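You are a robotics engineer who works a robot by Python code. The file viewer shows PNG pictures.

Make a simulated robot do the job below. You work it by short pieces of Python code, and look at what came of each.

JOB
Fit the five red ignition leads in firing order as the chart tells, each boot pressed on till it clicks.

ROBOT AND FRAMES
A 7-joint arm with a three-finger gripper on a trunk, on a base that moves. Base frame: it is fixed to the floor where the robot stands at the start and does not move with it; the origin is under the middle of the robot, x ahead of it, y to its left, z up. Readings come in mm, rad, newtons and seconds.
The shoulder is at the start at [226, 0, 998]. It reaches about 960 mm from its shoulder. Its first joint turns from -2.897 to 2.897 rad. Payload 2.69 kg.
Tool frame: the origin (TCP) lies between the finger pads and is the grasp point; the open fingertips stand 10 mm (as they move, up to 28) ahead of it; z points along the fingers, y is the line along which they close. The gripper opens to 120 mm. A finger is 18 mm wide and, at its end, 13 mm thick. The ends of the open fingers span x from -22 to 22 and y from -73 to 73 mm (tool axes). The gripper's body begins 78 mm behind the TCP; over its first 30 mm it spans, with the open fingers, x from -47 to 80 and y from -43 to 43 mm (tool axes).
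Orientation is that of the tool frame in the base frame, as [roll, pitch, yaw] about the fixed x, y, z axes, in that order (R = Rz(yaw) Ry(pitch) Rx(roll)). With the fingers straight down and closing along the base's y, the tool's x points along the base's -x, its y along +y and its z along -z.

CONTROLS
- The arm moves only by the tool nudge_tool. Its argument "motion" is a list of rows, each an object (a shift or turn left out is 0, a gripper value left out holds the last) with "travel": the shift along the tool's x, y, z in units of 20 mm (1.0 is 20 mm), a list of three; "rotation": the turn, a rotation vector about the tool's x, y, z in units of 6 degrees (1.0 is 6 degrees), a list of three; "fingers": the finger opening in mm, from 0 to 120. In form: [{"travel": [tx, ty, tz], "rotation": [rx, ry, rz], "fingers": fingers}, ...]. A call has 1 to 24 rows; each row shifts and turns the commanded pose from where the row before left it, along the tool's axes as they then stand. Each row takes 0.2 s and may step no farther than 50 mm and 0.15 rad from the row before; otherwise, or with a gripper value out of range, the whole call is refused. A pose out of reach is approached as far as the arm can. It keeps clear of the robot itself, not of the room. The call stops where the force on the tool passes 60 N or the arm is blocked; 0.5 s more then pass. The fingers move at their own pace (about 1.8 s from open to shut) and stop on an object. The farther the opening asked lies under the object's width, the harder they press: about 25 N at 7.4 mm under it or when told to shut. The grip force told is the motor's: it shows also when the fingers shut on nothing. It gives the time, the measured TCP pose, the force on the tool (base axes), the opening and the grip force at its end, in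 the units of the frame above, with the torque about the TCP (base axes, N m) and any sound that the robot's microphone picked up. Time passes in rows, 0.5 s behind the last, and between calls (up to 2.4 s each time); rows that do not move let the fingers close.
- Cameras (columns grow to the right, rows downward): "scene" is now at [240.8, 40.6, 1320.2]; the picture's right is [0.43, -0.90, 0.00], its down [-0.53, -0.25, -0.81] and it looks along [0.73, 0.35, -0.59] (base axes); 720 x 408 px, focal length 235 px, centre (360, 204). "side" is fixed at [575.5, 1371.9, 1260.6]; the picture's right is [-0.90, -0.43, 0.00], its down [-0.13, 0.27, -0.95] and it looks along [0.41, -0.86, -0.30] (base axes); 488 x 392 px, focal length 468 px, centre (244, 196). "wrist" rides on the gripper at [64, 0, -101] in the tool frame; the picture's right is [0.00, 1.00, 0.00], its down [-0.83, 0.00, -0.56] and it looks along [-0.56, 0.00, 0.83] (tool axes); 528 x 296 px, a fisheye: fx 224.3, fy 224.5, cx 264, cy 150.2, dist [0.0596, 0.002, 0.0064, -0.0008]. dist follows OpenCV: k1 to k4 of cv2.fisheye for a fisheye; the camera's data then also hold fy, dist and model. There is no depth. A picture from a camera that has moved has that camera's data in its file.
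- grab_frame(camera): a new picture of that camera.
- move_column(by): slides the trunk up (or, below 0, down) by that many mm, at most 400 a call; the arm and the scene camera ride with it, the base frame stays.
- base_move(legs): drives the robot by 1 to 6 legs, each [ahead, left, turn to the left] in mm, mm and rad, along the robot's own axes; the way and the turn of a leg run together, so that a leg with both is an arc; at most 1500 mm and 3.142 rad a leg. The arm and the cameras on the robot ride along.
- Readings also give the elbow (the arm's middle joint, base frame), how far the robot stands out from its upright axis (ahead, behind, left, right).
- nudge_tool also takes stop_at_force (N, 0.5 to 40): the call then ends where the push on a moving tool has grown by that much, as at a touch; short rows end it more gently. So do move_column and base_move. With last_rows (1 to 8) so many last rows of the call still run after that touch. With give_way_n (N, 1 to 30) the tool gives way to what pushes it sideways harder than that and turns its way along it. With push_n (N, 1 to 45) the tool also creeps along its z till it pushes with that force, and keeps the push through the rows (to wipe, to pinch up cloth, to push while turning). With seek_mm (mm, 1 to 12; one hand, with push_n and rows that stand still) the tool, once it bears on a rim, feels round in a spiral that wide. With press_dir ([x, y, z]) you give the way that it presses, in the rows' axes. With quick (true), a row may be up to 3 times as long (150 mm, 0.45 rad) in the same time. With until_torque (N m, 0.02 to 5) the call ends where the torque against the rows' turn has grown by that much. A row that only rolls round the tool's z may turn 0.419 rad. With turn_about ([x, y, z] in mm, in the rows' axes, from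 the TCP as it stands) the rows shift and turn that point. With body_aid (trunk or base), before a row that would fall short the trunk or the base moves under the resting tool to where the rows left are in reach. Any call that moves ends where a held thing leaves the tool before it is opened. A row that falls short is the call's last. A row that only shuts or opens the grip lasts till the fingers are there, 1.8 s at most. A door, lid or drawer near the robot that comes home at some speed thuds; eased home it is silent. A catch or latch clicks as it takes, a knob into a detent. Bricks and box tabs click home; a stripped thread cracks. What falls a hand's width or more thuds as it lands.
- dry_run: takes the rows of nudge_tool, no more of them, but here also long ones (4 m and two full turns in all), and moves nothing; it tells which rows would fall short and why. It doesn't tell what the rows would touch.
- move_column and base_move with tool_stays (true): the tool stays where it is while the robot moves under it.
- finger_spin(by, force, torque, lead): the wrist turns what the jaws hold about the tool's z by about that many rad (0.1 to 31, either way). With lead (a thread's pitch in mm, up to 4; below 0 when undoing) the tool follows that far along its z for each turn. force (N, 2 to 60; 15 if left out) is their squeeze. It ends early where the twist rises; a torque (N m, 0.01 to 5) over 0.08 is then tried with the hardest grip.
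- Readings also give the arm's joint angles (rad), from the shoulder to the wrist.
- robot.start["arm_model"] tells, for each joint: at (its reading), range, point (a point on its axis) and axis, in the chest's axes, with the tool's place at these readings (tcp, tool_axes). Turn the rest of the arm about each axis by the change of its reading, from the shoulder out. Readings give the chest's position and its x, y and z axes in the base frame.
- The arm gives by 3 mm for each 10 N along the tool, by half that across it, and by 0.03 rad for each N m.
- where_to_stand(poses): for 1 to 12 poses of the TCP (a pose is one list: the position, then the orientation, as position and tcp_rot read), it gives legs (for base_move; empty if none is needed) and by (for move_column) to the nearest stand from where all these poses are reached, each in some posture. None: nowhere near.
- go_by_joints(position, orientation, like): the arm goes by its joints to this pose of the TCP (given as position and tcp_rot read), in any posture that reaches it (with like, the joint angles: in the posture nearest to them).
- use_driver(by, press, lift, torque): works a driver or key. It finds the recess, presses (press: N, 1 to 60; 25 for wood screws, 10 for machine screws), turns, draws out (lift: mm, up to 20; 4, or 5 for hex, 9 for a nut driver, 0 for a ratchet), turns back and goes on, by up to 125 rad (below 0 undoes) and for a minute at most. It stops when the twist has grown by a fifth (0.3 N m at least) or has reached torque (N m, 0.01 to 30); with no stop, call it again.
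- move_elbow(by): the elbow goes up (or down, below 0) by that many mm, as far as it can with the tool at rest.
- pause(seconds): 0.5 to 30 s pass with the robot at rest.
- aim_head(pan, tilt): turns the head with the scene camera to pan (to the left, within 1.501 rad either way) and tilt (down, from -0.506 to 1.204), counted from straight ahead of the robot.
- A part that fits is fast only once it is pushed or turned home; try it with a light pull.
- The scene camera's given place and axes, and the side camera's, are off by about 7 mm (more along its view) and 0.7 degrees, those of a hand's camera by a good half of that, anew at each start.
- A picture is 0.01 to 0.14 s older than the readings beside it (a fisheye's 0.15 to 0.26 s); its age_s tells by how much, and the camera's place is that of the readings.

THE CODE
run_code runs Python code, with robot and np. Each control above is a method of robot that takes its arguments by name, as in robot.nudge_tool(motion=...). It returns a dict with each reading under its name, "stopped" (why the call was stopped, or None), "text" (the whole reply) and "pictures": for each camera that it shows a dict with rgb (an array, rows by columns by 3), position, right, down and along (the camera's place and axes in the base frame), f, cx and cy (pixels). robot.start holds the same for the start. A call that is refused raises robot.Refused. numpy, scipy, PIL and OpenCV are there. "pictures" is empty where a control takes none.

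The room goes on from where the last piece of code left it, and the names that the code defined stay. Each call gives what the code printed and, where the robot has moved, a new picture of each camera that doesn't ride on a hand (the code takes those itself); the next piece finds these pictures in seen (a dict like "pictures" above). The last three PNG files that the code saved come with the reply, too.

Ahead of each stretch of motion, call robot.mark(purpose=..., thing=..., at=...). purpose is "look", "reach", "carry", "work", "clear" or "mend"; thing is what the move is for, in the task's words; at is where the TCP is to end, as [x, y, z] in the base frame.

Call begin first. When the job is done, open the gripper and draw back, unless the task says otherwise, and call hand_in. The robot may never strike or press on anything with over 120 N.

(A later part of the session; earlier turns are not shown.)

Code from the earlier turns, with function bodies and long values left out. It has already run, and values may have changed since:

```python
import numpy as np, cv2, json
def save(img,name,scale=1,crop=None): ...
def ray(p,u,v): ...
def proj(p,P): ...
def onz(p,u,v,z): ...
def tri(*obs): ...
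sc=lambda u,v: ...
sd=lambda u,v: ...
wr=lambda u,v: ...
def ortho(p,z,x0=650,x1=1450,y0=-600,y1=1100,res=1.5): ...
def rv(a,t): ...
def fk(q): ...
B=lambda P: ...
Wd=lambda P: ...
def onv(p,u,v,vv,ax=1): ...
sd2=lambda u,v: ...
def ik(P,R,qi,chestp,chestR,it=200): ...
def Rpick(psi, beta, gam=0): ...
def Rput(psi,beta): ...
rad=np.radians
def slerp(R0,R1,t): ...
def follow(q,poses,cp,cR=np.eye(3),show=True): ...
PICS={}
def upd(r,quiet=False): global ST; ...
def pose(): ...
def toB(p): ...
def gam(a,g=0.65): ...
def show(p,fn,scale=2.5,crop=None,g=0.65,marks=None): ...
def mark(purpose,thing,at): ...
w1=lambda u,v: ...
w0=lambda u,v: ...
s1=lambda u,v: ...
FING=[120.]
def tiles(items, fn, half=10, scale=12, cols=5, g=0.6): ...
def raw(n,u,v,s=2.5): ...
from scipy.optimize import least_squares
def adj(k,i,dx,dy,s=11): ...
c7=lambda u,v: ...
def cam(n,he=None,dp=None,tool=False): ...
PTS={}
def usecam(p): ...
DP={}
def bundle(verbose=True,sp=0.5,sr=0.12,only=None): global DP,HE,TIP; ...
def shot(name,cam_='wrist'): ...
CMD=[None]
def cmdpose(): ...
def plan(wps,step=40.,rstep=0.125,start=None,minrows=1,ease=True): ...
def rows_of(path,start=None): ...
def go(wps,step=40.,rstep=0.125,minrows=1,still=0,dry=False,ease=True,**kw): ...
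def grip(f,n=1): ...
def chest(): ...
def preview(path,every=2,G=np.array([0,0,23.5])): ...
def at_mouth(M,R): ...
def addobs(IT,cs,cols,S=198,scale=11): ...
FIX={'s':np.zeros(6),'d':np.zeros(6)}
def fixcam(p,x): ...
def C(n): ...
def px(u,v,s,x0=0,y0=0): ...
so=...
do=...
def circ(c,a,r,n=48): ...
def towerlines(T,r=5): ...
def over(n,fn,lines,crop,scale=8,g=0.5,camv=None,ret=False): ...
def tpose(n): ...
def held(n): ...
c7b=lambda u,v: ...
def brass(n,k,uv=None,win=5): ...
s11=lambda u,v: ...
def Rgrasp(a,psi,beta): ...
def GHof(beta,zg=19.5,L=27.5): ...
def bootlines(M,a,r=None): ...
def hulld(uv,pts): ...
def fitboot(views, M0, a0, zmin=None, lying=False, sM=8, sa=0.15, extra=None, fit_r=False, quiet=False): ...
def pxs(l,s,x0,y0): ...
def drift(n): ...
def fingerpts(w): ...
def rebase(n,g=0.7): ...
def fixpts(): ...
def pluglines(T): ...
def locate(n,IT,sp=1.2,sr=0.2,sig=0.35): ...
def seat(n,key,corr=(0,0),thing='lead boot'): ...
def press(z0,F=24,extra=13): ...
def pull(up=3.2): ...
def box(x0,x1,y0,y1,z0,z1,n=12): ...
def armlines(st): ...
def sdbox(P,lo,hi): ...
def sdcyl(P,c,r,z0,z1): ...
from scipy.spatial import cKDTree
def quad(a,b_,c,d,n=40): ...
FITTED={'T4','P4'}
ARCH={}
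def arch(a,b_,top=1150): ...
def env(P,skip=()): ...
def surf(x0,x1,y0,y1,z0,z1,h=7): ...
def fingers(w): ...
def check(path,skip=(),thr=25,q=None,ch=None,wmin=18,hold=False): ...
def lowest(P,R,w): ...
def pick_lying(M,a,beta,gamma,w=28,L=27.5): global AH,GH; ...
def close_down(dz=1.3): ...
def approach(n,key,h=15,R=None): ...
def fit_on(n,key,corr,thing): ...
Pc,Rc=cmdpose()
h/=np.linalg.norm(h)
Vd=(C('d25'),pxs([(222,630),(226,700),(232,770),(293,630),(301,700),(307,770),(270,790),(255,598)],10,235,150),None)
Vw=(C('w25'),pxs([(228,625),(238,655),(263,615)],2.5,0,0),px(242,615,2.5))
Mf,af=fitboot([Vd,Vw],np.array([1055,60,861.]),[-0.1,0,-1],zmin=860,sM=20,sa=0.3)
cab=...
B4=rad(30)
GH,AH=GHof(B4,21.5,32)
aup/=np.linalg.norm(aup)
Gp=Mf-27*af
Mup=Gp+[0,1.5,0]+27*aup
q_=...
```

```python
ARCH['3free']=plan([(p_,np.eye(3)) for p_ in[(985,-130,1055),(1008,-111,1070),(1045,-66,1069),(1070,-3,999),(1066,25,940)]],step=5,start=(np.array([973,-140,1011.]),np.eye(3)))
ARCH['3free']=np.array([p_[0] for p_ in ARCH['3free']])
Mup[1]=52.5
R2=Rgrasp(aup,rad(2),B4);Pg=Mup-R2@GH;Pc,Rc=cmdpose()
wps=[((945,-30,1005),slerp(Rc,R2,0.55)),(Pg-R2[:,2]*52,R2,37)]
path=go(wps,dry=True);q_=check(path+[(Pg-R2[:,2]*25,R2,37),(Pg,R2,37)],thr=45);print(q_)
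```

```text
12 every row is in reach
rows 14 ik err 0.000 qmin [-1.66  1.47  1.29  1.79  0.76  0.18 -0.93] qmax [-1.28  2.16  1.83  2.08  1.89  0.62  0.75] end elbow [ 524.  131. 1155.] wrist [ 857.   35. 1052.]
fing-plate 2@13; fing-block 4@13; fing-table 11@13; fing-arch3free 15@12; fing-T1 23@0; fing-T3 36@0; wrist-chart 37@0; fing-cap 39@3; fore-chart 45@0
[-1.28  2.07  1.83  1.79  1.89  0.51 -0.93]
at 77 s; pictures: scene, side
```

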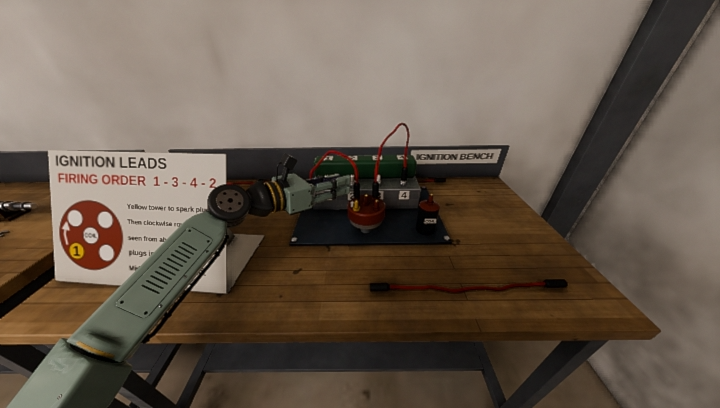

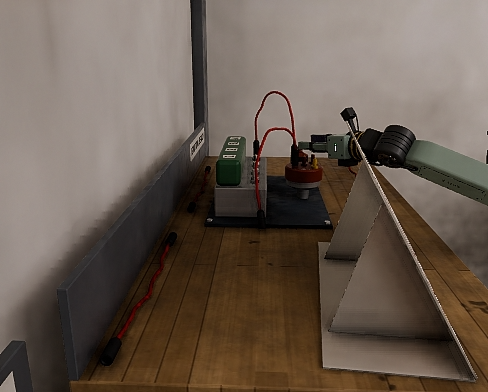

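```python
mark('reach','free boot of the far left tower lead',Pg)
go(wps,step=32,rstep=0.1)
shot('w26');print(drift('w26'));show(PICS['w26'],'w.png')
over('w26','w2.png',bootlines(Mf,af),(225,70,315,180),scale=9,g=0.5)
```

```text
P [1000.9   45.7  942.2] z [ 0.79  0.06 -0.61] x [ 0.61 -0.03  0.79] F [-0.1  0.   0. ] T [ 0.02 -0.02 -0.04] w 37.1 g 0.0 stop None
  q [-1.426, 1.792, 1.468, 1.918, 1.936, 0.867, -0.73] elbow [ 486.  175. 1068.] chest [ 301. -167.  987.]
  >> joints allow a turn about the tool's z of: [1.222, -3.142]
  rows 14 off [-0.6 -0.7  2.9] [ 0.34 -0.08 -0.25]
(array([0.2, 2. , 4.1]), array([ 0.2 , -0.06, -0.02]))
at 81 s; pictures: scene, side, w.png, w2.png
```

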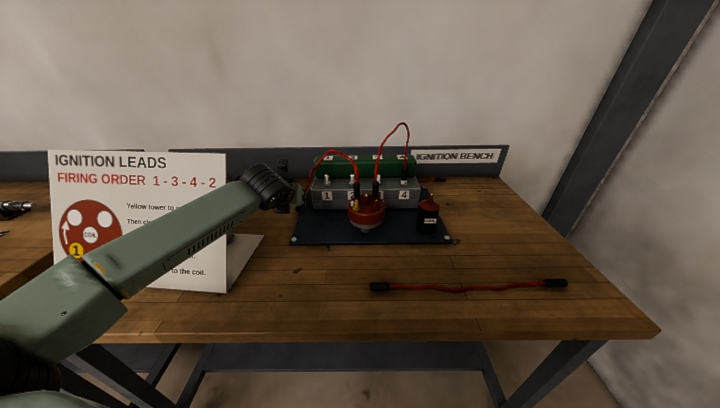

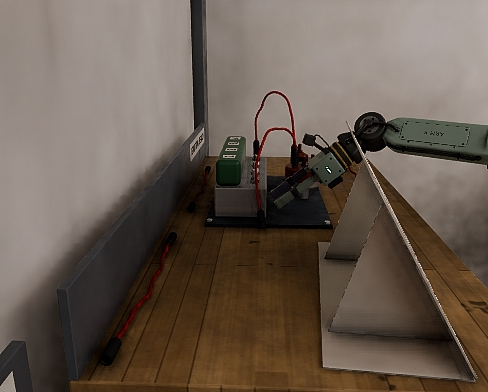

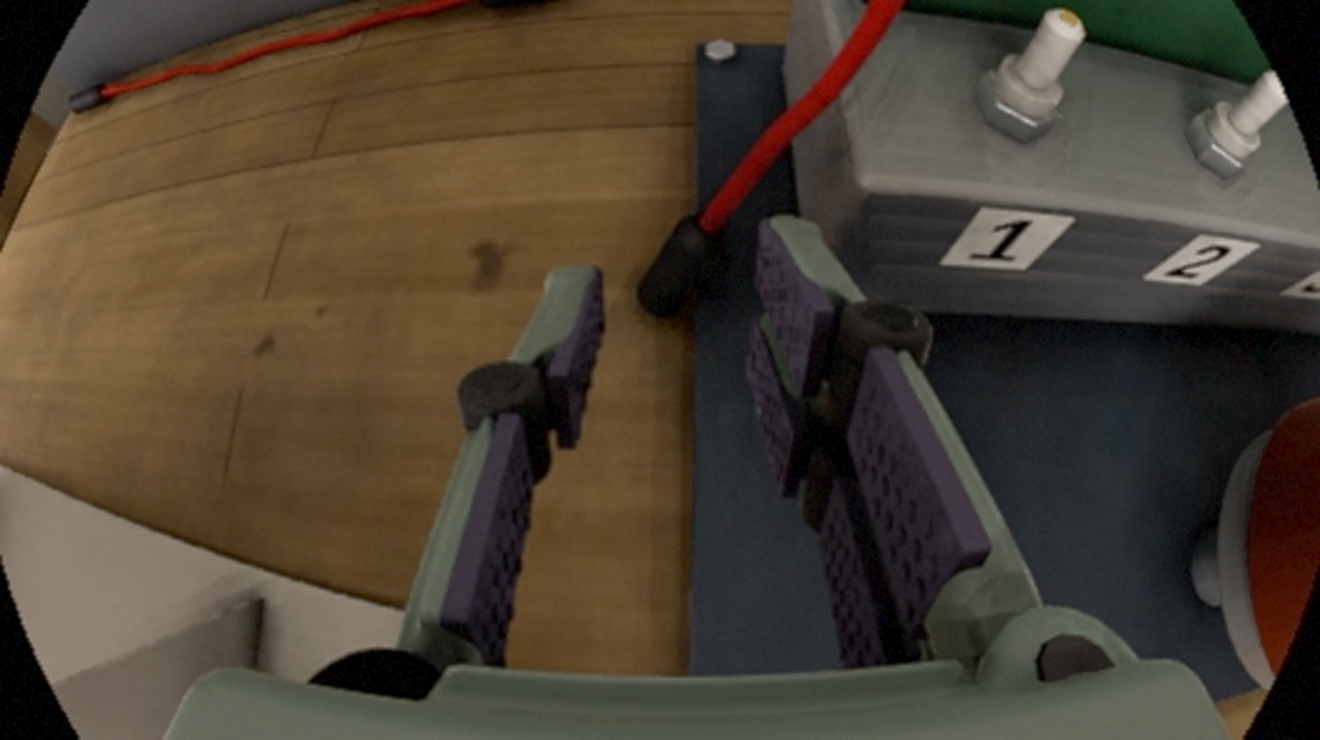

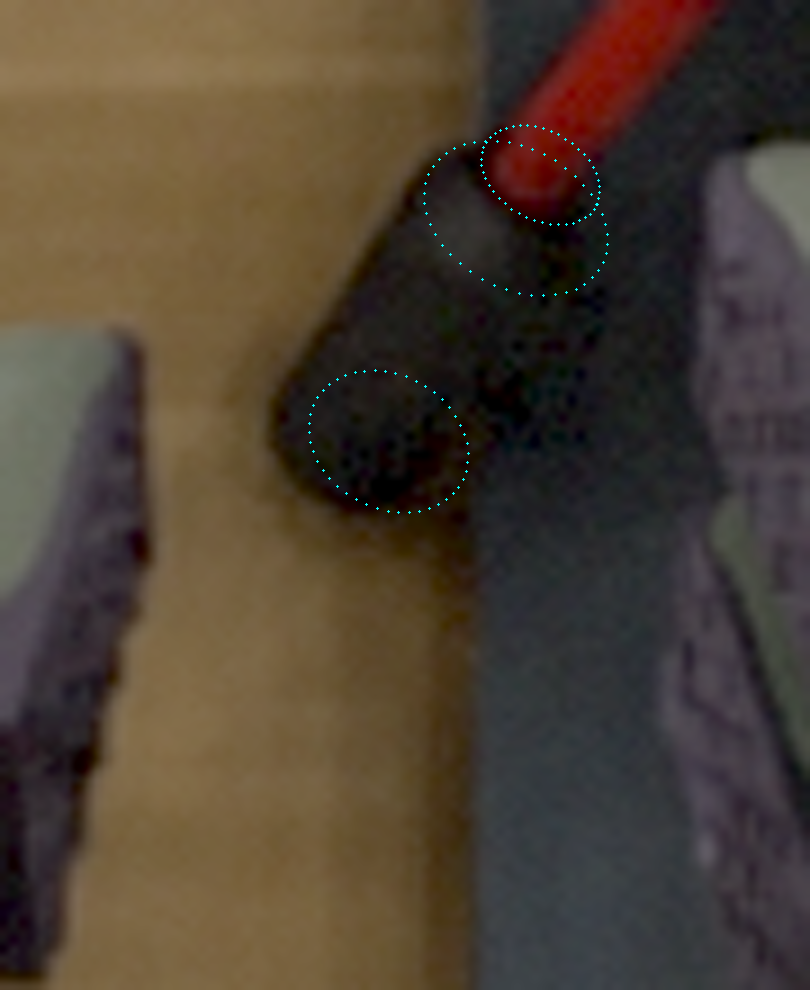

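```python
IT=[brass('w26','P1',win=4),['w26',*px(863,186,2.5),'bc']];tiles(IT,'t.png',half=9,scale=11,cols=2)
P,R=tpose('w26');DP['w26']=np.r_[(pose()[0]-P)*0.5,0,0,0]
print(proj(C('w26'),PTS['P1']),IT[0])
V26=(C('w26'),pxs([(410,190),(345,290),(285,380),(270,430),(290,480),(345,512),(400,510),(455,150)],9,225,70),px(522,205,9,225,70))
Mf,af=fitboot([V26,Vd,Vw],Mf,af,zmin=860,sM=20,sa=0.3)
over('w26','w2.png',bootlines(Mf,af),(245,75,305,140),scale=12,g=0.5)
rebase('w26')
for lean in(0.05,0.12,0.2):
    aup=np.array([af[0],lean,-1]);aup[2]=-np.sqrt(1-aup[0]**2-lean**2)
    R2=Rgrasp(aup,rad(-2),B4);G=Mf-31*af+[0,4.0,2.0];Pg=G-R2[:,2]*21.0
    print('lean',lean,Pg.round(1),R2[:,2]);check([(Pg-R2[:,2]*25,R2,40),(Pg,R2,40),(Pg,R2,18)],thr=35)
    X=(np.array([Mf-t*af for t in(5,15,25,38,44,55,70)])-Pg)@R2;print(X.round(1).tolist())
```

```text
[[428.61   5.29]] ['w26', np.float64(427.1028684908356), np.float64(6.701887890667677), 'P1']
M [1053.9   59.4  863.9] a [-0.15  0.42 -0.89] r 8.70 sd [0.4  0.28 0.47 0.02 0.01 0.05] cost 9.5
lean 0.05 [1042.1   50.2  906.7] [ 0.78  0.   -0.62]
rows 3 ik err 0.000 qmin [-1.39  1.73  1.5   1.77  1.86  0.79 -0.59] qmax [-1.34  1.75  1.53  1.83  1.89  0.81 -0.58] end elbow [ 517.  170. 1046.] wrist [ 858.   50. 1053.]
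fing-plate 2@1; fing-block 4@1; fing-table 11@1; fing-arch3free 17@2; wrist-chart 32@1; fore-chart 33@1
[[-22.5, -5.7, 33.7], [-14.4, -1.9, 29.3], [-6.2, 1.8, 24.9], [4.4, 6.7, 19.2], [9.3, 9.0, 16.5], [18.2, 13.1, 11.6], [30.4, 18.8, 5.0]]
lean 0.12 [1042.1   49.3  906.6] [ 0.78  0.05 -0.62]
rows 3 ik err 0.000 qmin [-1.38  1.75  1.52  1.79  1.93  0.81 -0.61] qmax [-1.33  1.78  1.55  1.85  1.96  0.83 -0.61] end elbow [ 520.  168. 1053.] wrist [ 858.   39. 1053.]
fing-plate -1@1; fing-block 2@1; fing-table 8@1; fing-arch3free 18@0
[[-22.7, -3.9, 34.0], [-14.4, -0.8, 29.4], [-6.1, 2.3, 24.8], [4.7, 6.4, 18.8], [9.7, 8.2, 16.1], [18.9, 11.7, 11.0], [31.4, 16.3, 4.2]]
lean 0.2 [1042.1   48.2  906.5] [ 0.78  0.1  -0.62]
rows 3 ik err 0.000 qmin [-1.36  1.78  1.54  1.81  2.    0.83 -0.65] qmax [-1.31  1.8   1.57  1.87  2.03  0.85 -0.64] end elbow [ 524.  165. 1062.] wrist [ 858.   26. 1052.]
fing-plate -3@1; fing-block 2@1; fing-table 6@1; fing-arch3free 19@2
[[-22.9, -1.7, 34.2], [-14.4, 0.6, 29.5], [-5.9, 2.9, 24.7], [5.1, 5.9, 18.5], [10.2, 7.3, 15.7], [19.5, 9.9, 10.4], [32.3, 13.4, 3.3]]
at 81 s; pictures: t.png, w2.png
```

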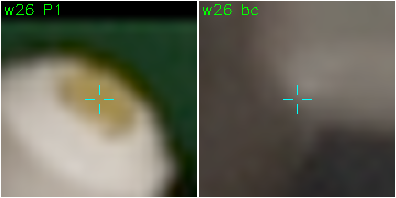

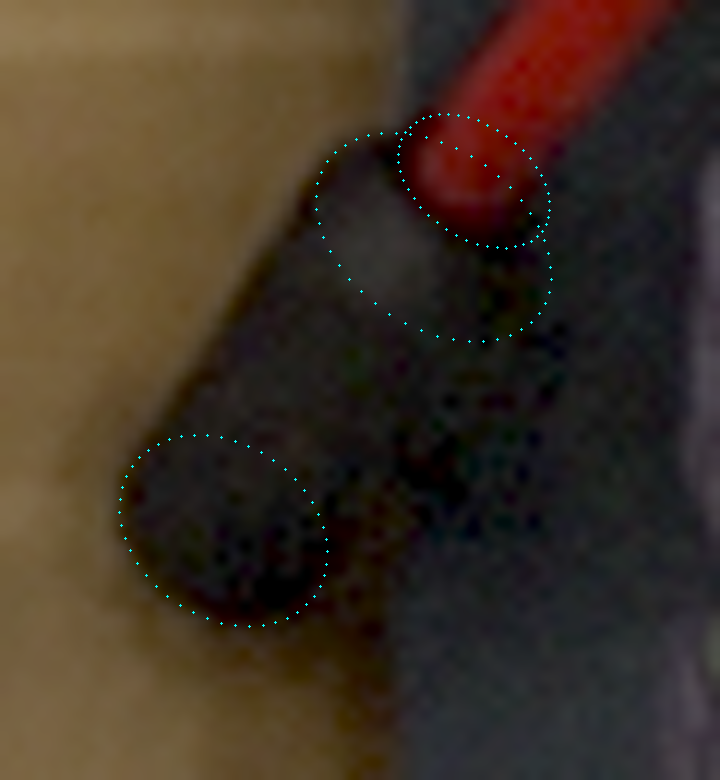

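```python
aup=np.array([af[0],0.05,-1]);aup[2]=-np.sqrt(1-aup[0]**2-0.05**2)
R2=Rgrasp(aup,rad(-2),B4);G=Mf-31*af+[0,6.5,1.5];Pg=G-R2[:,2]*20.5
check([(Pg,R2,43)],thr=35)
go([(Pg-R2[:,2]*22+[0,0,1],R2,43),(Pg,R2,43)],step=16)
shot('w27');print(drift('w27'));over('w27','w2.png',bootlines(Mf,af),(215,70,325,190),g=0.5)
```

```text
rows 1 ik err 0.000 qmin [-1.34  1.73  1.54  1.77  1.89  0.78 -0.57] qmax [-1.34  1.73  1.54  1.77  1.89  0.78 -0.57] end elbow [ 517.  171. 1046.] wrist [ 858.   53. 1053.]
fing-plate 1@0; fing-block 4@0; fing-table 10@0; fing-arch3free 18@0; wrist-chart 30@0; fore-chart 30@0
P [1041.5   53.5  907.3] z [ 0.78 -0.   -0.62] x [ 0.62 -0.05  0.78] F [0.3 0.2 0.8] T [0.   0.01 0.03] w 43.1 g 0.1 stop None
  q [-1.335, 1.721, 1.529, 1.766, 1.897, 0.792, -0.581] elbow [ 516.  169. 1044.] chest [ 301. -167.  987.]
  >> joints allow a turn about the tool's z of: [2.618, -3.316]
  rows 7 off [-1.   0.7  1.4] [-0.26 -0.1   0.01]
(array([-0.6,  0.5,  1.8]), array([-0.41, -0.08,  0.35]))
at 83 s; pictures: scene, side, w2.png
```

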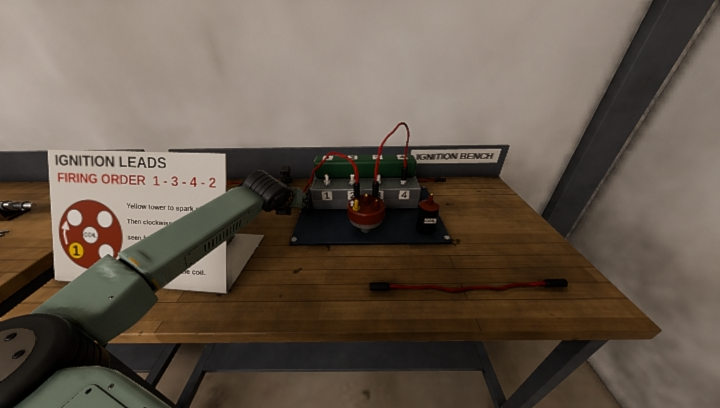

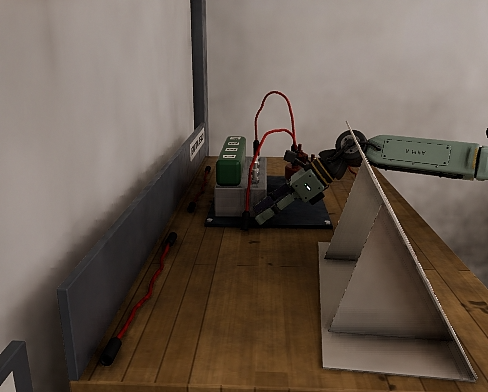

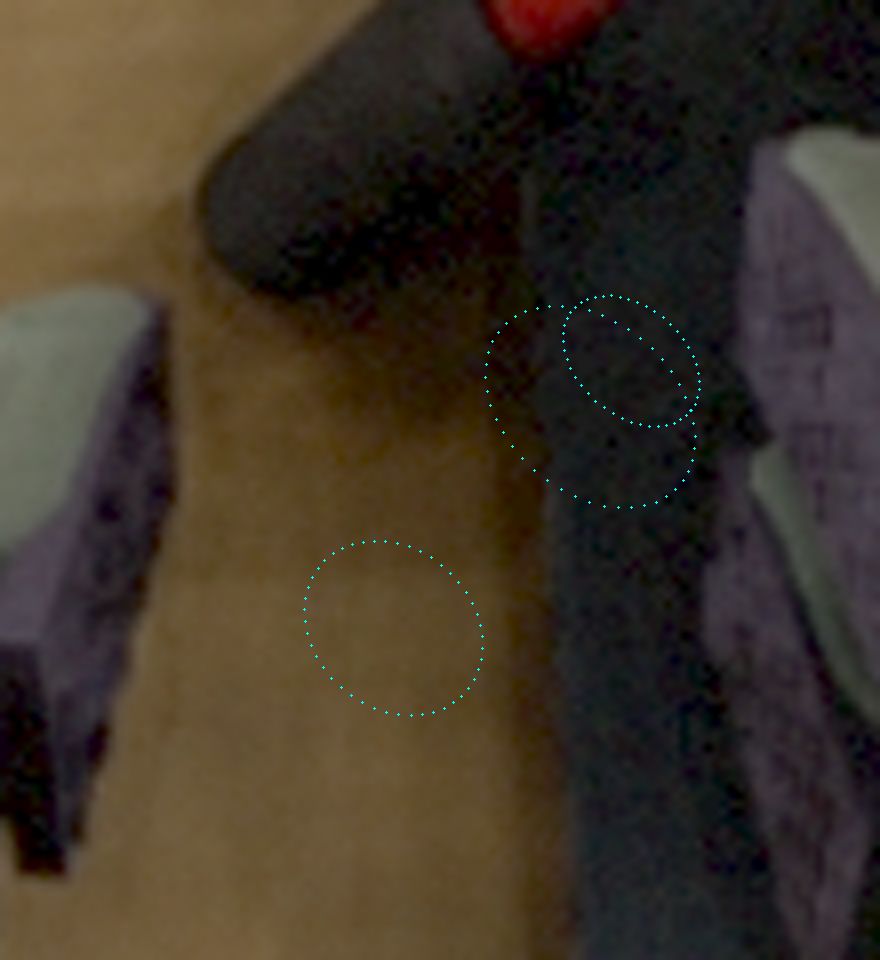

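```python
show(PICS['w27'],'w.png');show(shot('d27','side'),'d.png',8,(215,115,325,245),g=0.55)
over('w27','w2.png',[],(215,20,325,130),g=0.5)
```

```text
at 83 s; pictures: w.png, d.png, w2.png
```

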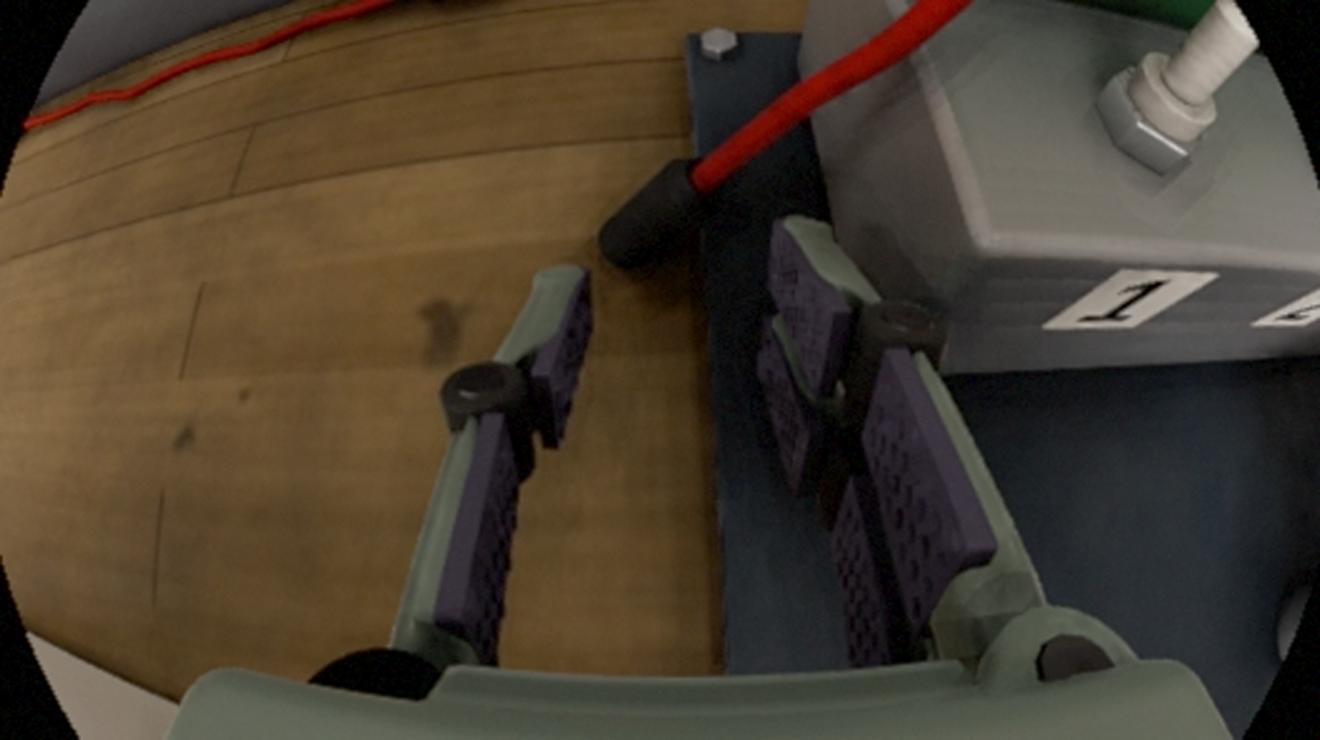

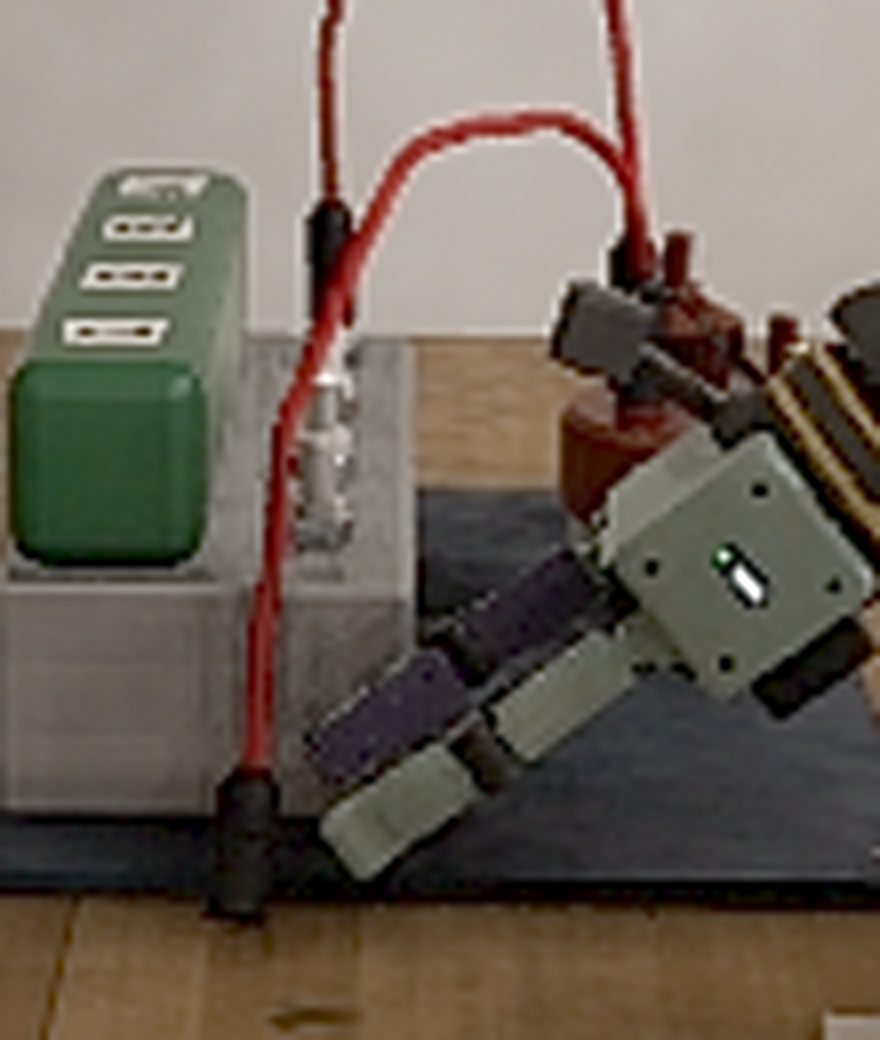

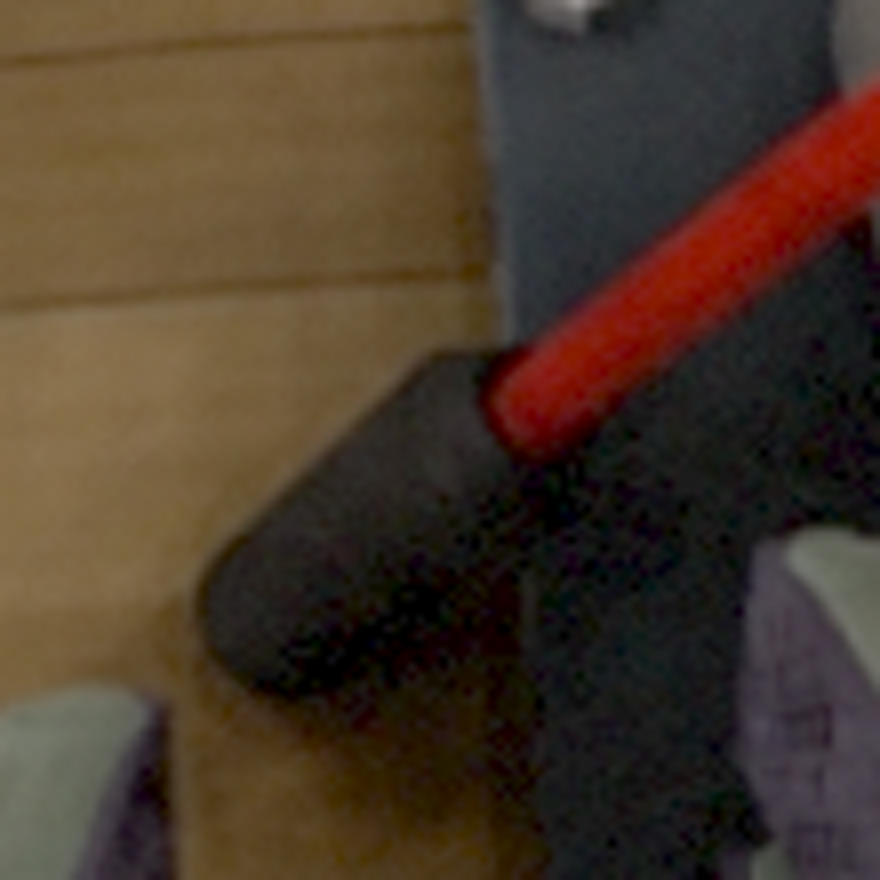

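```python
P,R=tpose('w27');DP['w27']=np.r_[(pose()[0]-P)*0.5,0,0,0]
V27=(C('w27'),pxs([(420,360),(320,455),(230,545),(198,600),(215,660),(275,698),(330,690),(470,350)],8,215,20),px(505,437,8,215,20))
Vd=(C('d27'),pxs([(220,790),(215,850),(209,905),(277,790),(272,850),(267,905),(238,922)],8,215,115),px(257,772,8,215,115))
Mf,af=fitboot([V27,Vd],np.array([1092,75,865.]),[0.05,0.5,-0.85],zmin=860,sM=20,sa=0.3)
shot('w27b');over('w27b','w2.png',bootlines(Mf,af),(225,45,305,120),scale=10,g=0.5,camv=C('w27'))
cab=[tri((C('w27'),*px(*a_,2.5)),(C('d27'),*px(*b_,8,215,115))) for a_,b_ in(((800,103),(262,660)),((890,45),(268,600)))];print(cab)
rebase('w27')
for lean in(0.2,0.3,0.4):
  for hd in(-5,5):
    aup=np.array([af[0],lean,-1]);aup[2]=-np.sqrt(1-aup[0]**2-lean**2)
    R2=Rgrasp(aup,rad(hd),B4);G=Mf-31*af+[0,4.0,2.0];Pg=G-R2[:,2]*21.0
    print('lean',lean,hd,Pg.round(1),R2[:,2]);check([(Pg-R2[:,2]*25,R2,40),(Pg,R2,40),(Pg,R2,18)],thr=35,skip=('arch3free',))
    X=(np.array([Mf-t*af for t in(5,15,25,38,44,55,70)])-Pg)@R2;print(X.round(1).tolist())
```

```text
M [1095.7   70.   864.8] a [ 0.09  0.53 -0.84] r 8.70 sd [0.34 0.24 0.46 0.01 0.01 0.05] cost 3.3
[(array([1090.64,   26.48,  929.38]), [0.3, 0.3]), (array([1090.48,   11.36,  944.67]), [1.8, 1.8])]
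lean 0.2 -5 [1074.    57.3  901.9] [ 0.9   0.01 -0.43]
rows 3 ik err 0.000 qmin [-1.39  1.62  1.56  1.77  2.27  0.61 -0.64] qmax [-1.33  1.64  1.57  1.85  2.28  0.63 -0.63] end elbow [ 520.  174. 1005.] wrist [ 861.   55. 1002.]
fing-plate -4@1; fing-table 4@1; fing-block 7@0; fore-chart 21@1; body-plate 27@1; wrist-chart 30@0
[[-22.3, -4.8, 33.4], [-14.0, -1.3, 29.0], [-5.8, 2.2, 24.5], [4.9, 6.8, 18.7], [9.8, 8.9, 16.0], [18.9, 12.7, 11.1], [31.2, 18.0, 4.4]]
lean 0.2 5 [1074.    54.3  901.3] [ 0.9   0.16 -0.4 ]
rows 3 ik err 0.000 qmin [-1.35  1.6   1.56  1.83  2.52  0.79 -0.95] qmax [-1.29  1.62  1.58  1.91  2.53  0.82 -0.94] end elbow [533. 170. 998.] wrist [861.  17. 995.]
fing-plate -4@1; fing-block -1@0; fing-table 4@1; body-plate 23@1; body-block 29@1; body-table 32@1
[[-21.8, -4.8, 34.1], [-13.9, -1.3, 29.2], [-6.0, 2.2, 24.2], [4.3, 6.7, 17.7], [9.1, 8.8, 14.7], [17.8, 12.7, 9.2], [29.7, 17.9, 1.7]]
lean 0.3 -5 [1074.    56.3  901.8] [ 0.9   0.06 -0.42]
rows 3 ik err 0.000 qmin [-1.38  1.64  1.57  1.79  2.36  0.65 -0.65] qmax [-1.32  1.66  1.59  1.87  2.36  0.67 -0.64] end elbow [ 524.  172. 1012.] wrist [ 861.   43. 1001.]
fing-plate -4@1; fing-table 1@1; fing-block 3@0; body-plate 25@1; fore-chart 30@1; body-table 34@1
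[[-22.5, -2.2, 33.8], [-14.0, 0.4, 29.1], [-5.5, 2.9, 24.4], [5.5, 6.2, 18.3], [10.6, 7.7, 15.5], [19.9, 10.5, 10.4], [32.6, 14.2, 3.4]]
lean 0.3 5 [1074.    53.5  900.9] [ 0.9   0.2  -0.38]
rows 3 ik err 0.000 qmin [-1.33  1.62  1.58  1.84  2.59  0.83 -0.94] qmax [-1.28  1.63  1.6   1.93  2.6   0.86 -0.92] end elbow [ 537.  168. 1003.] wrist [861.   7. 990.]
fing-plate -4@1; fing-block -3@0; fing-table 1@1; body-plate 20@1; body-table 29@1; body-block 29@1
[[-22.3, -2.1, 34.1], [-14.0, 0.4, 29.0], [-5.8, 2.9, 24.0], [5.0, 6.2, 17.4], [9.9, 7.7, 14.4], [19.0, 10.4, 8.9], [31.4, 14.2, 1.3]]
lean 0.4 -5 [1074.    55.3  901.6] [ 0.9   0.11 -0.41]
rows 3 ik err 0.000 qmin [-1.36  1.66  1.6   1.81  2.44  0.69 -0.67] qmax [-1.31  1.68  1.62  1.89  2.45  0.71 -0.65] end elbow [ 528.  170. 1019.] wrist [861.  31. 999.]
fing-plate -4@1; fing-table -1@1; fing-block 1@1; body-plate 24@1; body-table 33@1; body-block 35@1
[[-22.4, 0.6, 34.0], [-13.8, 2.1, 29.2], [-5.2, 3.6, 24.3], [6.0, 5.5, 18.0], [11.2, 6.4, 15.1], [20.7, 8.0, 9.8], [33.6, 10.2, 2.5]]
lean 0.4 5 [1074.    52.7  900.4] [ 0.9   0.23 -0.36]
rows 3 ik err 0.000 qmin [-1.32  1.64  1.61  1.85  2.66  0.86 -0.92] qmax [-1.27  1.65  1.63  1.94  2.67  0.9  -0.91] end elbow [ 541.  166. 1009.] wrist [861.  -2. 984.]
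fing-block -5@0; fing-plate -4@1; fing-table -1@1; body-plate 17@1; body-table 26@1; body-block 29@1
[[-22.5, 0.6, 33.9], [-14.0, 2.1, 28.9], [-5.5, 3.6, 23.8], [5.6, 5.5, 17.2], [10.7, 6.4, 14.2], [20.0, 8.0, 8.6], [32.8, 10.2, 1.1]]
at 83 s; pictures: w2.png
```

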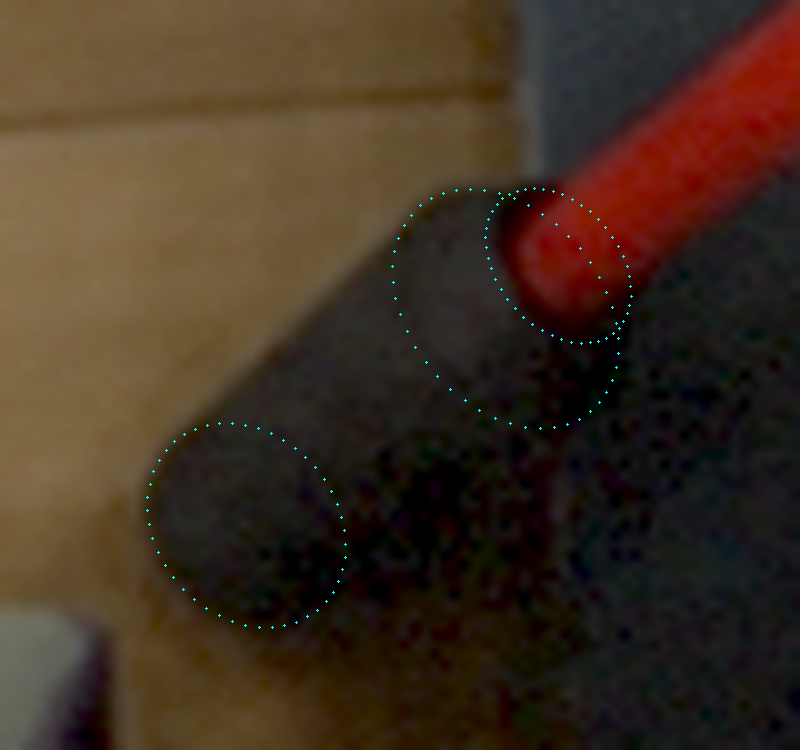

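```python
BOOTPTS=lambda M,a:np.vstack([circ(M-t*a,a,9,16) for t in np.linspace(0,38,14)]+[circ(M-t*a,a,3.6,10) for t in np.linspace(40,85,20)])
def sweepclear(R,Pg,w,M,a,back=50):
    T=cKDTree(BOOTPTS(M,a));F=fingers(w);out=[]
    for side in(F[F[:,1]<0],F[F[:,1]>0]):out.append(min(T.query(side@R.T+Pg-R[:,2]*b_)[0].min() for b_ in np.arange(0,back,3)))
    return np.round(out,1)
for hd in(0,-2,-4):
  for dv in(-1.5,0):
    R2=Rput(rad(hd),rad(25));t=(894.8-Mf[2])/0.84;G=Mf-t*af+[0,dv,0];Pg=G-R2[:,2]*17.5
    print(hd,dv,Pg.round(1),'clear L,R',sweepclear(R2,Pg,45,Mf,af));check(plan([(Pg,R2,45)],step=8,start=(Pg-R2[:,2]*35+[0,0,3],R2))+[(Pg,R2,18)],thr=25,skip=('arch3free',),wmin=18)
```

```text
0 -1.5 [1076.7   49.6  902.3] clear L,R [3.  2.8]
rows 9 ik err 0.000 qmin [-1.4   1.57  1.51  1.77  2.25  0.64 -0.82] qmax [-1.32  1.6   1.54  1.87  2.28  0.67 -0.81] end elbow [524. 173. 989.] wrist [ 863.   50. 1002.]
fing-block 1@7; fing-plate 2@7; fing-table 11@7; fore-chart 23@7
0 0 [1076.7   51.1  902.3] clear L,R [4.  1.7]
rows 9 ik err 0.000 qmin [-1.4   1.57  1.51  1.77  2.25  0.64 -0.82] qmax [-1.32  1.6   1.54  1.87  2.27  0.66 -0.8 ] end elbow [523. 173. 989.] wrist [ 863.   51. 1002.]
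fing-plate 2@7; fing-block 3@7; fing-table 11@7; fore-chart 22@7
-2 -1.5 [1076.7   50.1  902.3] clear L,R [2.8 2.9]
rows 9 ik err 0.000 qmin [-1.41  1.57  1.51  1.76  2.19  0.6  -0.75] qmax [-1.33  1.6   1.54  1.85  2.22  0.63 -0.73] end elbow [521. 174. 989.] wrist [ 863.   58. 1002.]
fing-plate 2@7; fing-block 2@7; fing-table 11@7; fore-chart 17@7
-2 0 [1076.7   51.6  902.3] clear L,R [4.1 2. ]
rows 9 ik err 0.000 qmin [-1.41  1.57  1.51  1.75  2.19  0.6  -0.74] qmax [-1.33  1.6   1.54  1.85  2.21  0.63 -0.73] end elbow [521. 174. 989.] wrist [ 863.   59. 1002.]
fing-plate 2@7; fing-block 3@7; fing-table 11@7; fore-chart 16@7; wrist-chart 24@0
-4 -1.5 [1076.7   50.7  902.3] clear L,R [2.8 3. ]
rows 9 ik err 0.000 qmin [-1.41  1.58  1.51  1.74  2.12  0.57 -0.67] qmax [-1.34  1.6   1.54  1.84  2.15  0.59 -0.66] end elbow [519. 175. 990.] wrist [ 864.   66. 1002.]
fing-plate 2@7; fing-block 2@7; fing-table 11@7; fore-chart 11@7; wrist-chart 16@0
-4 0 [1076.7   52.2  902.3] clear L,R [4.1 2. ]
rows 9 ik err 0.000 qmin [-1.42  1.58  1.51  1.74  2.12  0.57 -0.66] qmax [-1.34  1.6   1.54  1.83  2.14  0.59 -0.65] end elbow [519. 175. 990.] wrist [ 864.   67. 1002.]
fing-plate 2@7; fing-block 4@7; fore-chart 10@7; fing-table 11@7; wrist-chart 15@0
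at 83 s; pictures: none, as the robot has not moved
```

```python
R2=Rput(rad(-1.5),rad(25));G=Mf-t*af+[0,-1,0];Pg=G-R2[:,2]*17.5;Pc,Rc=cmdpose()
wps=[(Pc+(Pg-Pc)*[0.35,0.9,0.1],slerp(Rc,R2,0.6),46),(Pg,R2,46)]
path=plan(wps,step=10,rstep=0.06);check(path,thr=20,skip=('arch3free',))
T_=cKDTree(BOOTPTS(Mf,af));print([round(T_.query(fingers(f)@R.T+P)[0].min(),1) for P,R,f in path])
mark('mend','free boot of the far left tower lead',Pg)
go(wps,step=10,rstep=0.06,stop_at_force=4)
shot('w28');print(drift('w28'));over('w28','w2.png',bootlines(Mf,af),(215,60,325,180),g=0.5)
```

```text
rows 8 ik err 0.000 qmin [-1.36  1.56  1.53  1.76  1.91  0.62 -0.74] qmax [-1.33  1.71  1.53  1.8   2.23  0.78 -0.59] end elbow [522. 174. 985.] wrist [ 863.   56. 1002.]
fing-block 1@3; fing-plate 2@7; fing-table 11@7; fore-chart 18@7
[np.float64(14.0), np.float64(12.4), np.float64(10.1), np.float64(7.4), np.float64(5.5), np.float64(3.7), np.float64(3.5), np.float64(3.4)]
P [1069.4   47.8  902. ] z [ 0.9  -0.03 -0.43] x [ 0.43 -0.02  0.9 ] F [-0.8  0.2  0.4] T [ 0.01 -0.01  0.01] w 46.1 g 0.1 stop stopped in row 7: the force on the tool changed by as much as was asked; the commanded pose now lies on the row's line, as far along as the tool got
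  q [-1.337, 1.566, 1.531, 1.777, 2.218, 0.63, -0.733] elbow [518. 176. 990.] chest [ 299. -166.  991.]
  >> joints allow a turn about the tool's z of: [4.887, -3.491]
  >> stopped in row 7: the force on the tool changed by as much as was asked; the commanded pose now lies on the row's line, as far along as the tool got
  rows 8 off [-7.3 -2.7 -0.3] [ 0.29  0.76 -0.36]
(array([-0.5, -0.1,  2.2]), array([-0.31,  0.09,  0.08]))
at 85 s; pictures: scene, side, w2.png
```

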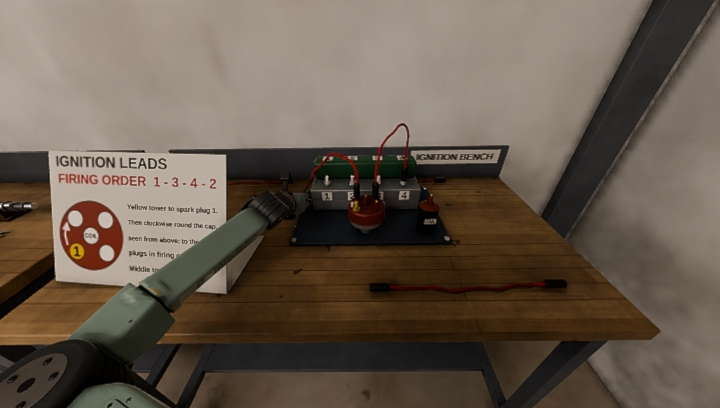

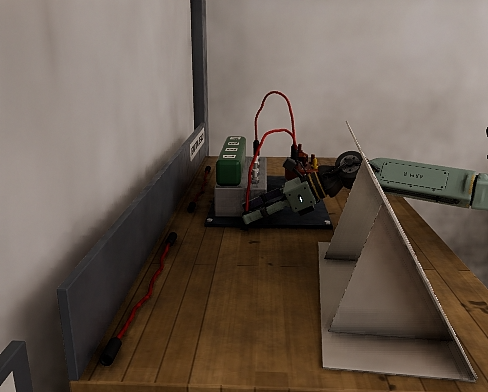

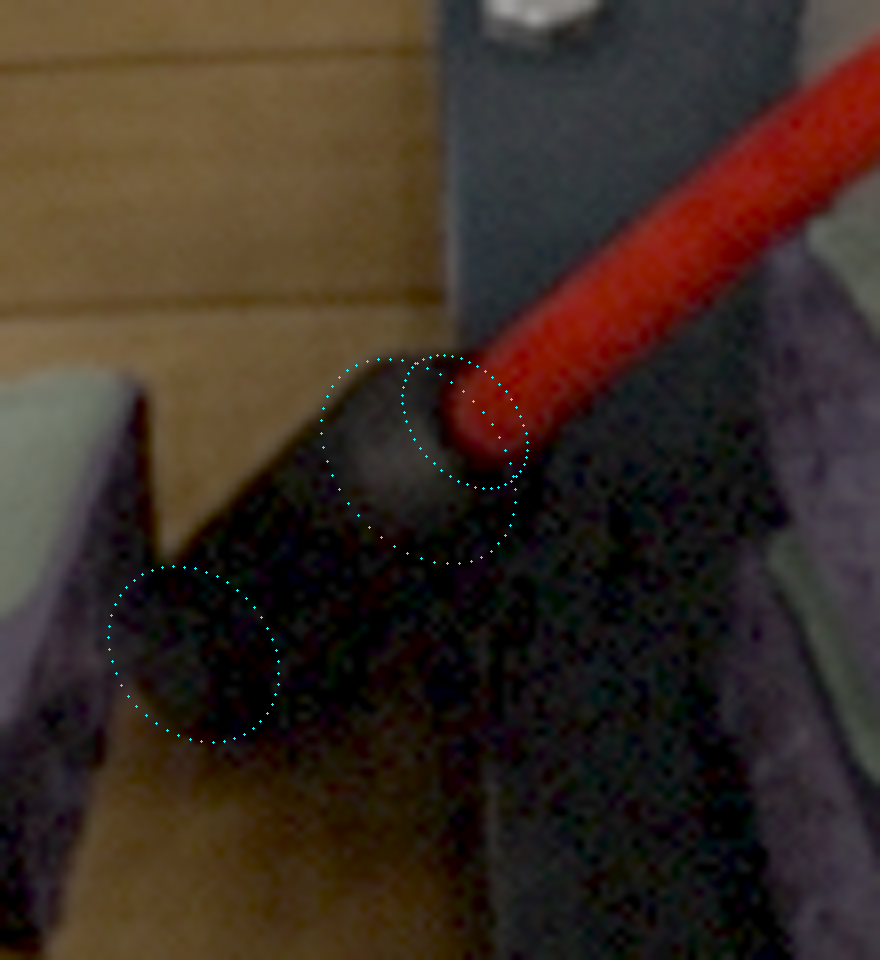

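```python
rebase('w28',0.9);Pc,Rc=cmdpose();print(Pc)
check([(Pc,Rc,46)],thr=25,skip=('arch3free',))
Pg2=Pg+[0,0.8,0.3]
print(sweepclear(Rc,Pc,46,Mf,af,1),sweepclear(R2,Pg2,42.5,Mf,af,8));check([(Pg2,R2,42.5)],thr=25,skip=('arch3free',))
r=go([(Pc+(Pg2-Pc)*[0.3,1,1],R2,42.5),(Pg2,R2,42.5)],step=3,rstep=0.03,stop_at_force=5)
shot('w29');print(drift('w29'));over('w29','w2.png',bootlines(Mf,af),(215,60,325,180),g=0.5)
```

```text
[1069.19   47.79  902.97]
rows 1 ik err 0.000 qmin [-1.34  1.56  1.53  1.78  2.22  0.63 -0.74] qmax [-1.34  1.56  1.53  1.78  2.22  0.63 -0.74] end elbow [517. 176. 990.] wrist [ 857.   54. 1005.]
fing-block -1@0; fing-plate 2@0; fing-table 11@0; fore-chart 22@0
[1.7 7.2] [3.1 1.2]
rows 1 ik err 0.000 qmin [-1.32  1.55  1.53  1.75  2.24  0.62 -0.74] qmax [-1.32  1.55  1.53  1.75  2.24  0.62 -0.74] end elbow [522. 174. 986.] wrist [ 863.   57. 1002.]
fing-plate 2@0; fing-block 4@0; fing-table 11@0; fore-chart 18@0
P [1075.8   52.6  902.3] z [ 0.91 -0.03 -0.42] x [ 0.42 -0.01  0.91] F [-0.8 -0.1  3.3] T [-0.04 -0.01 -0.03] w 42.3 g 0.1 stop None
  q [-1.326, 1.553, 1.529, 1.754, 2.232, 0.616, -0.73] elbow [522. 175. 984.] chest [ 299. -166.  991.]
  >> joints allow a turn about the tool's z of: [4.887, -3.491]
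  rows 4 off [-0.9  1.3 -0.3] [ 0.11  0.08 -0.27]
(array([-0.4,  2.6,  0.4]), array([-0.09,  0.14,  0.01]))
at 86 s; pictures: scene, side, w2.png
```

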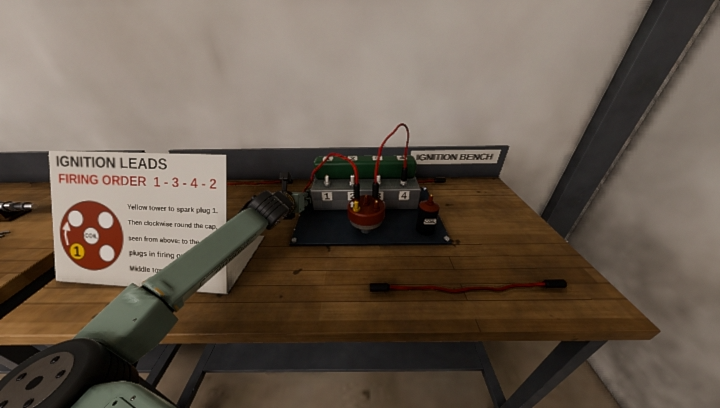

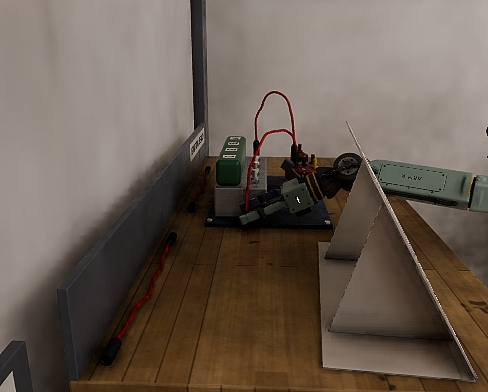

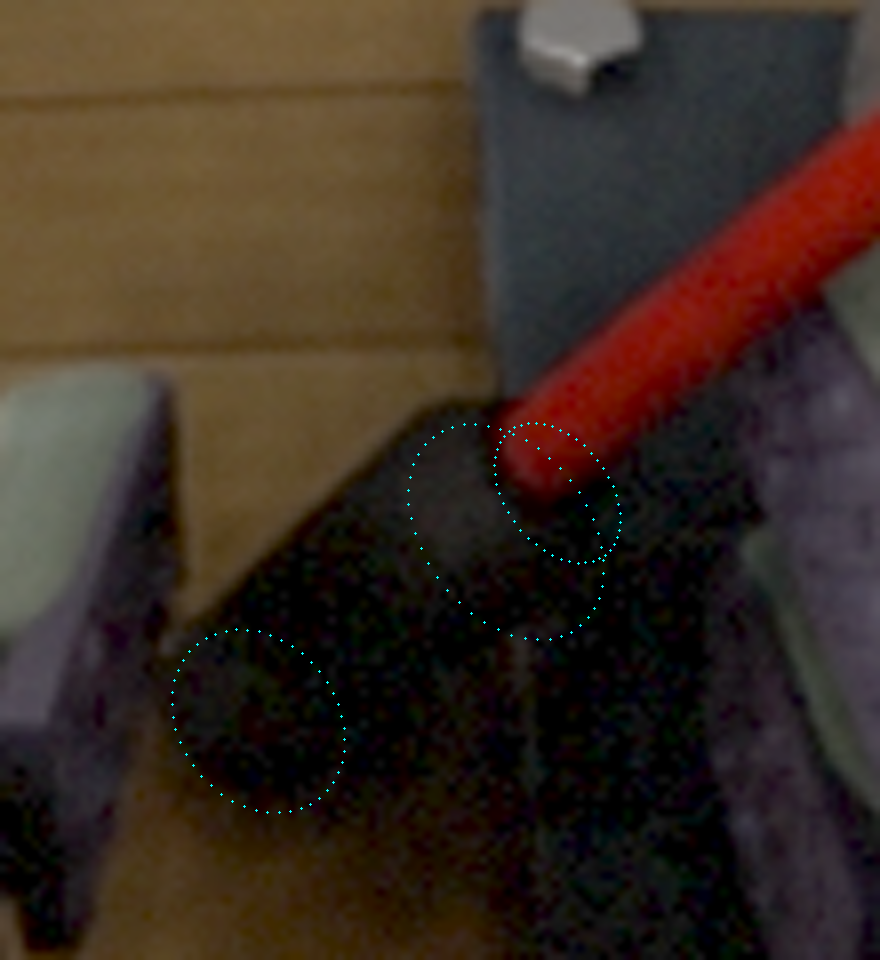

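```python
Pc,Rc=cmdpose();dl=Rc.T@np.array([0,0,1.0])
r=upd(robot.nudge_tool(motion=[{'travel':[float(x) for x in dl/20]},{'fingers':0}]));FING[0]=0.;CMD[0]=(Pc+[0,0,1.0],Rc)
shot('w30');over('w30','w2.png',[],(215,60,325,180),g=0.45);show(shot('d30','side'),'d.png',12,(230,180,290,240),g=0.5)
```

```text
P [1076.    54.7  906.2] z [ 0.91 -0.01 -0.42] x [ 0.42 -0.01  0.91] F [0.4 3.  5. ] T [ 0.12 -0.1   0.05] w 18.8 g 25.1 stop None
  q [-1.325, 1.55, 1.522, 1.754, 2.251, 0.627, -0.742] elbow [524. 173. 981.] chest [ 299. -166.  991.]
  >> joints allow a turn about the tool's z of: [4.887, -3.491]
at 87 s; pictures: scene, side, w2.png, d.png
```

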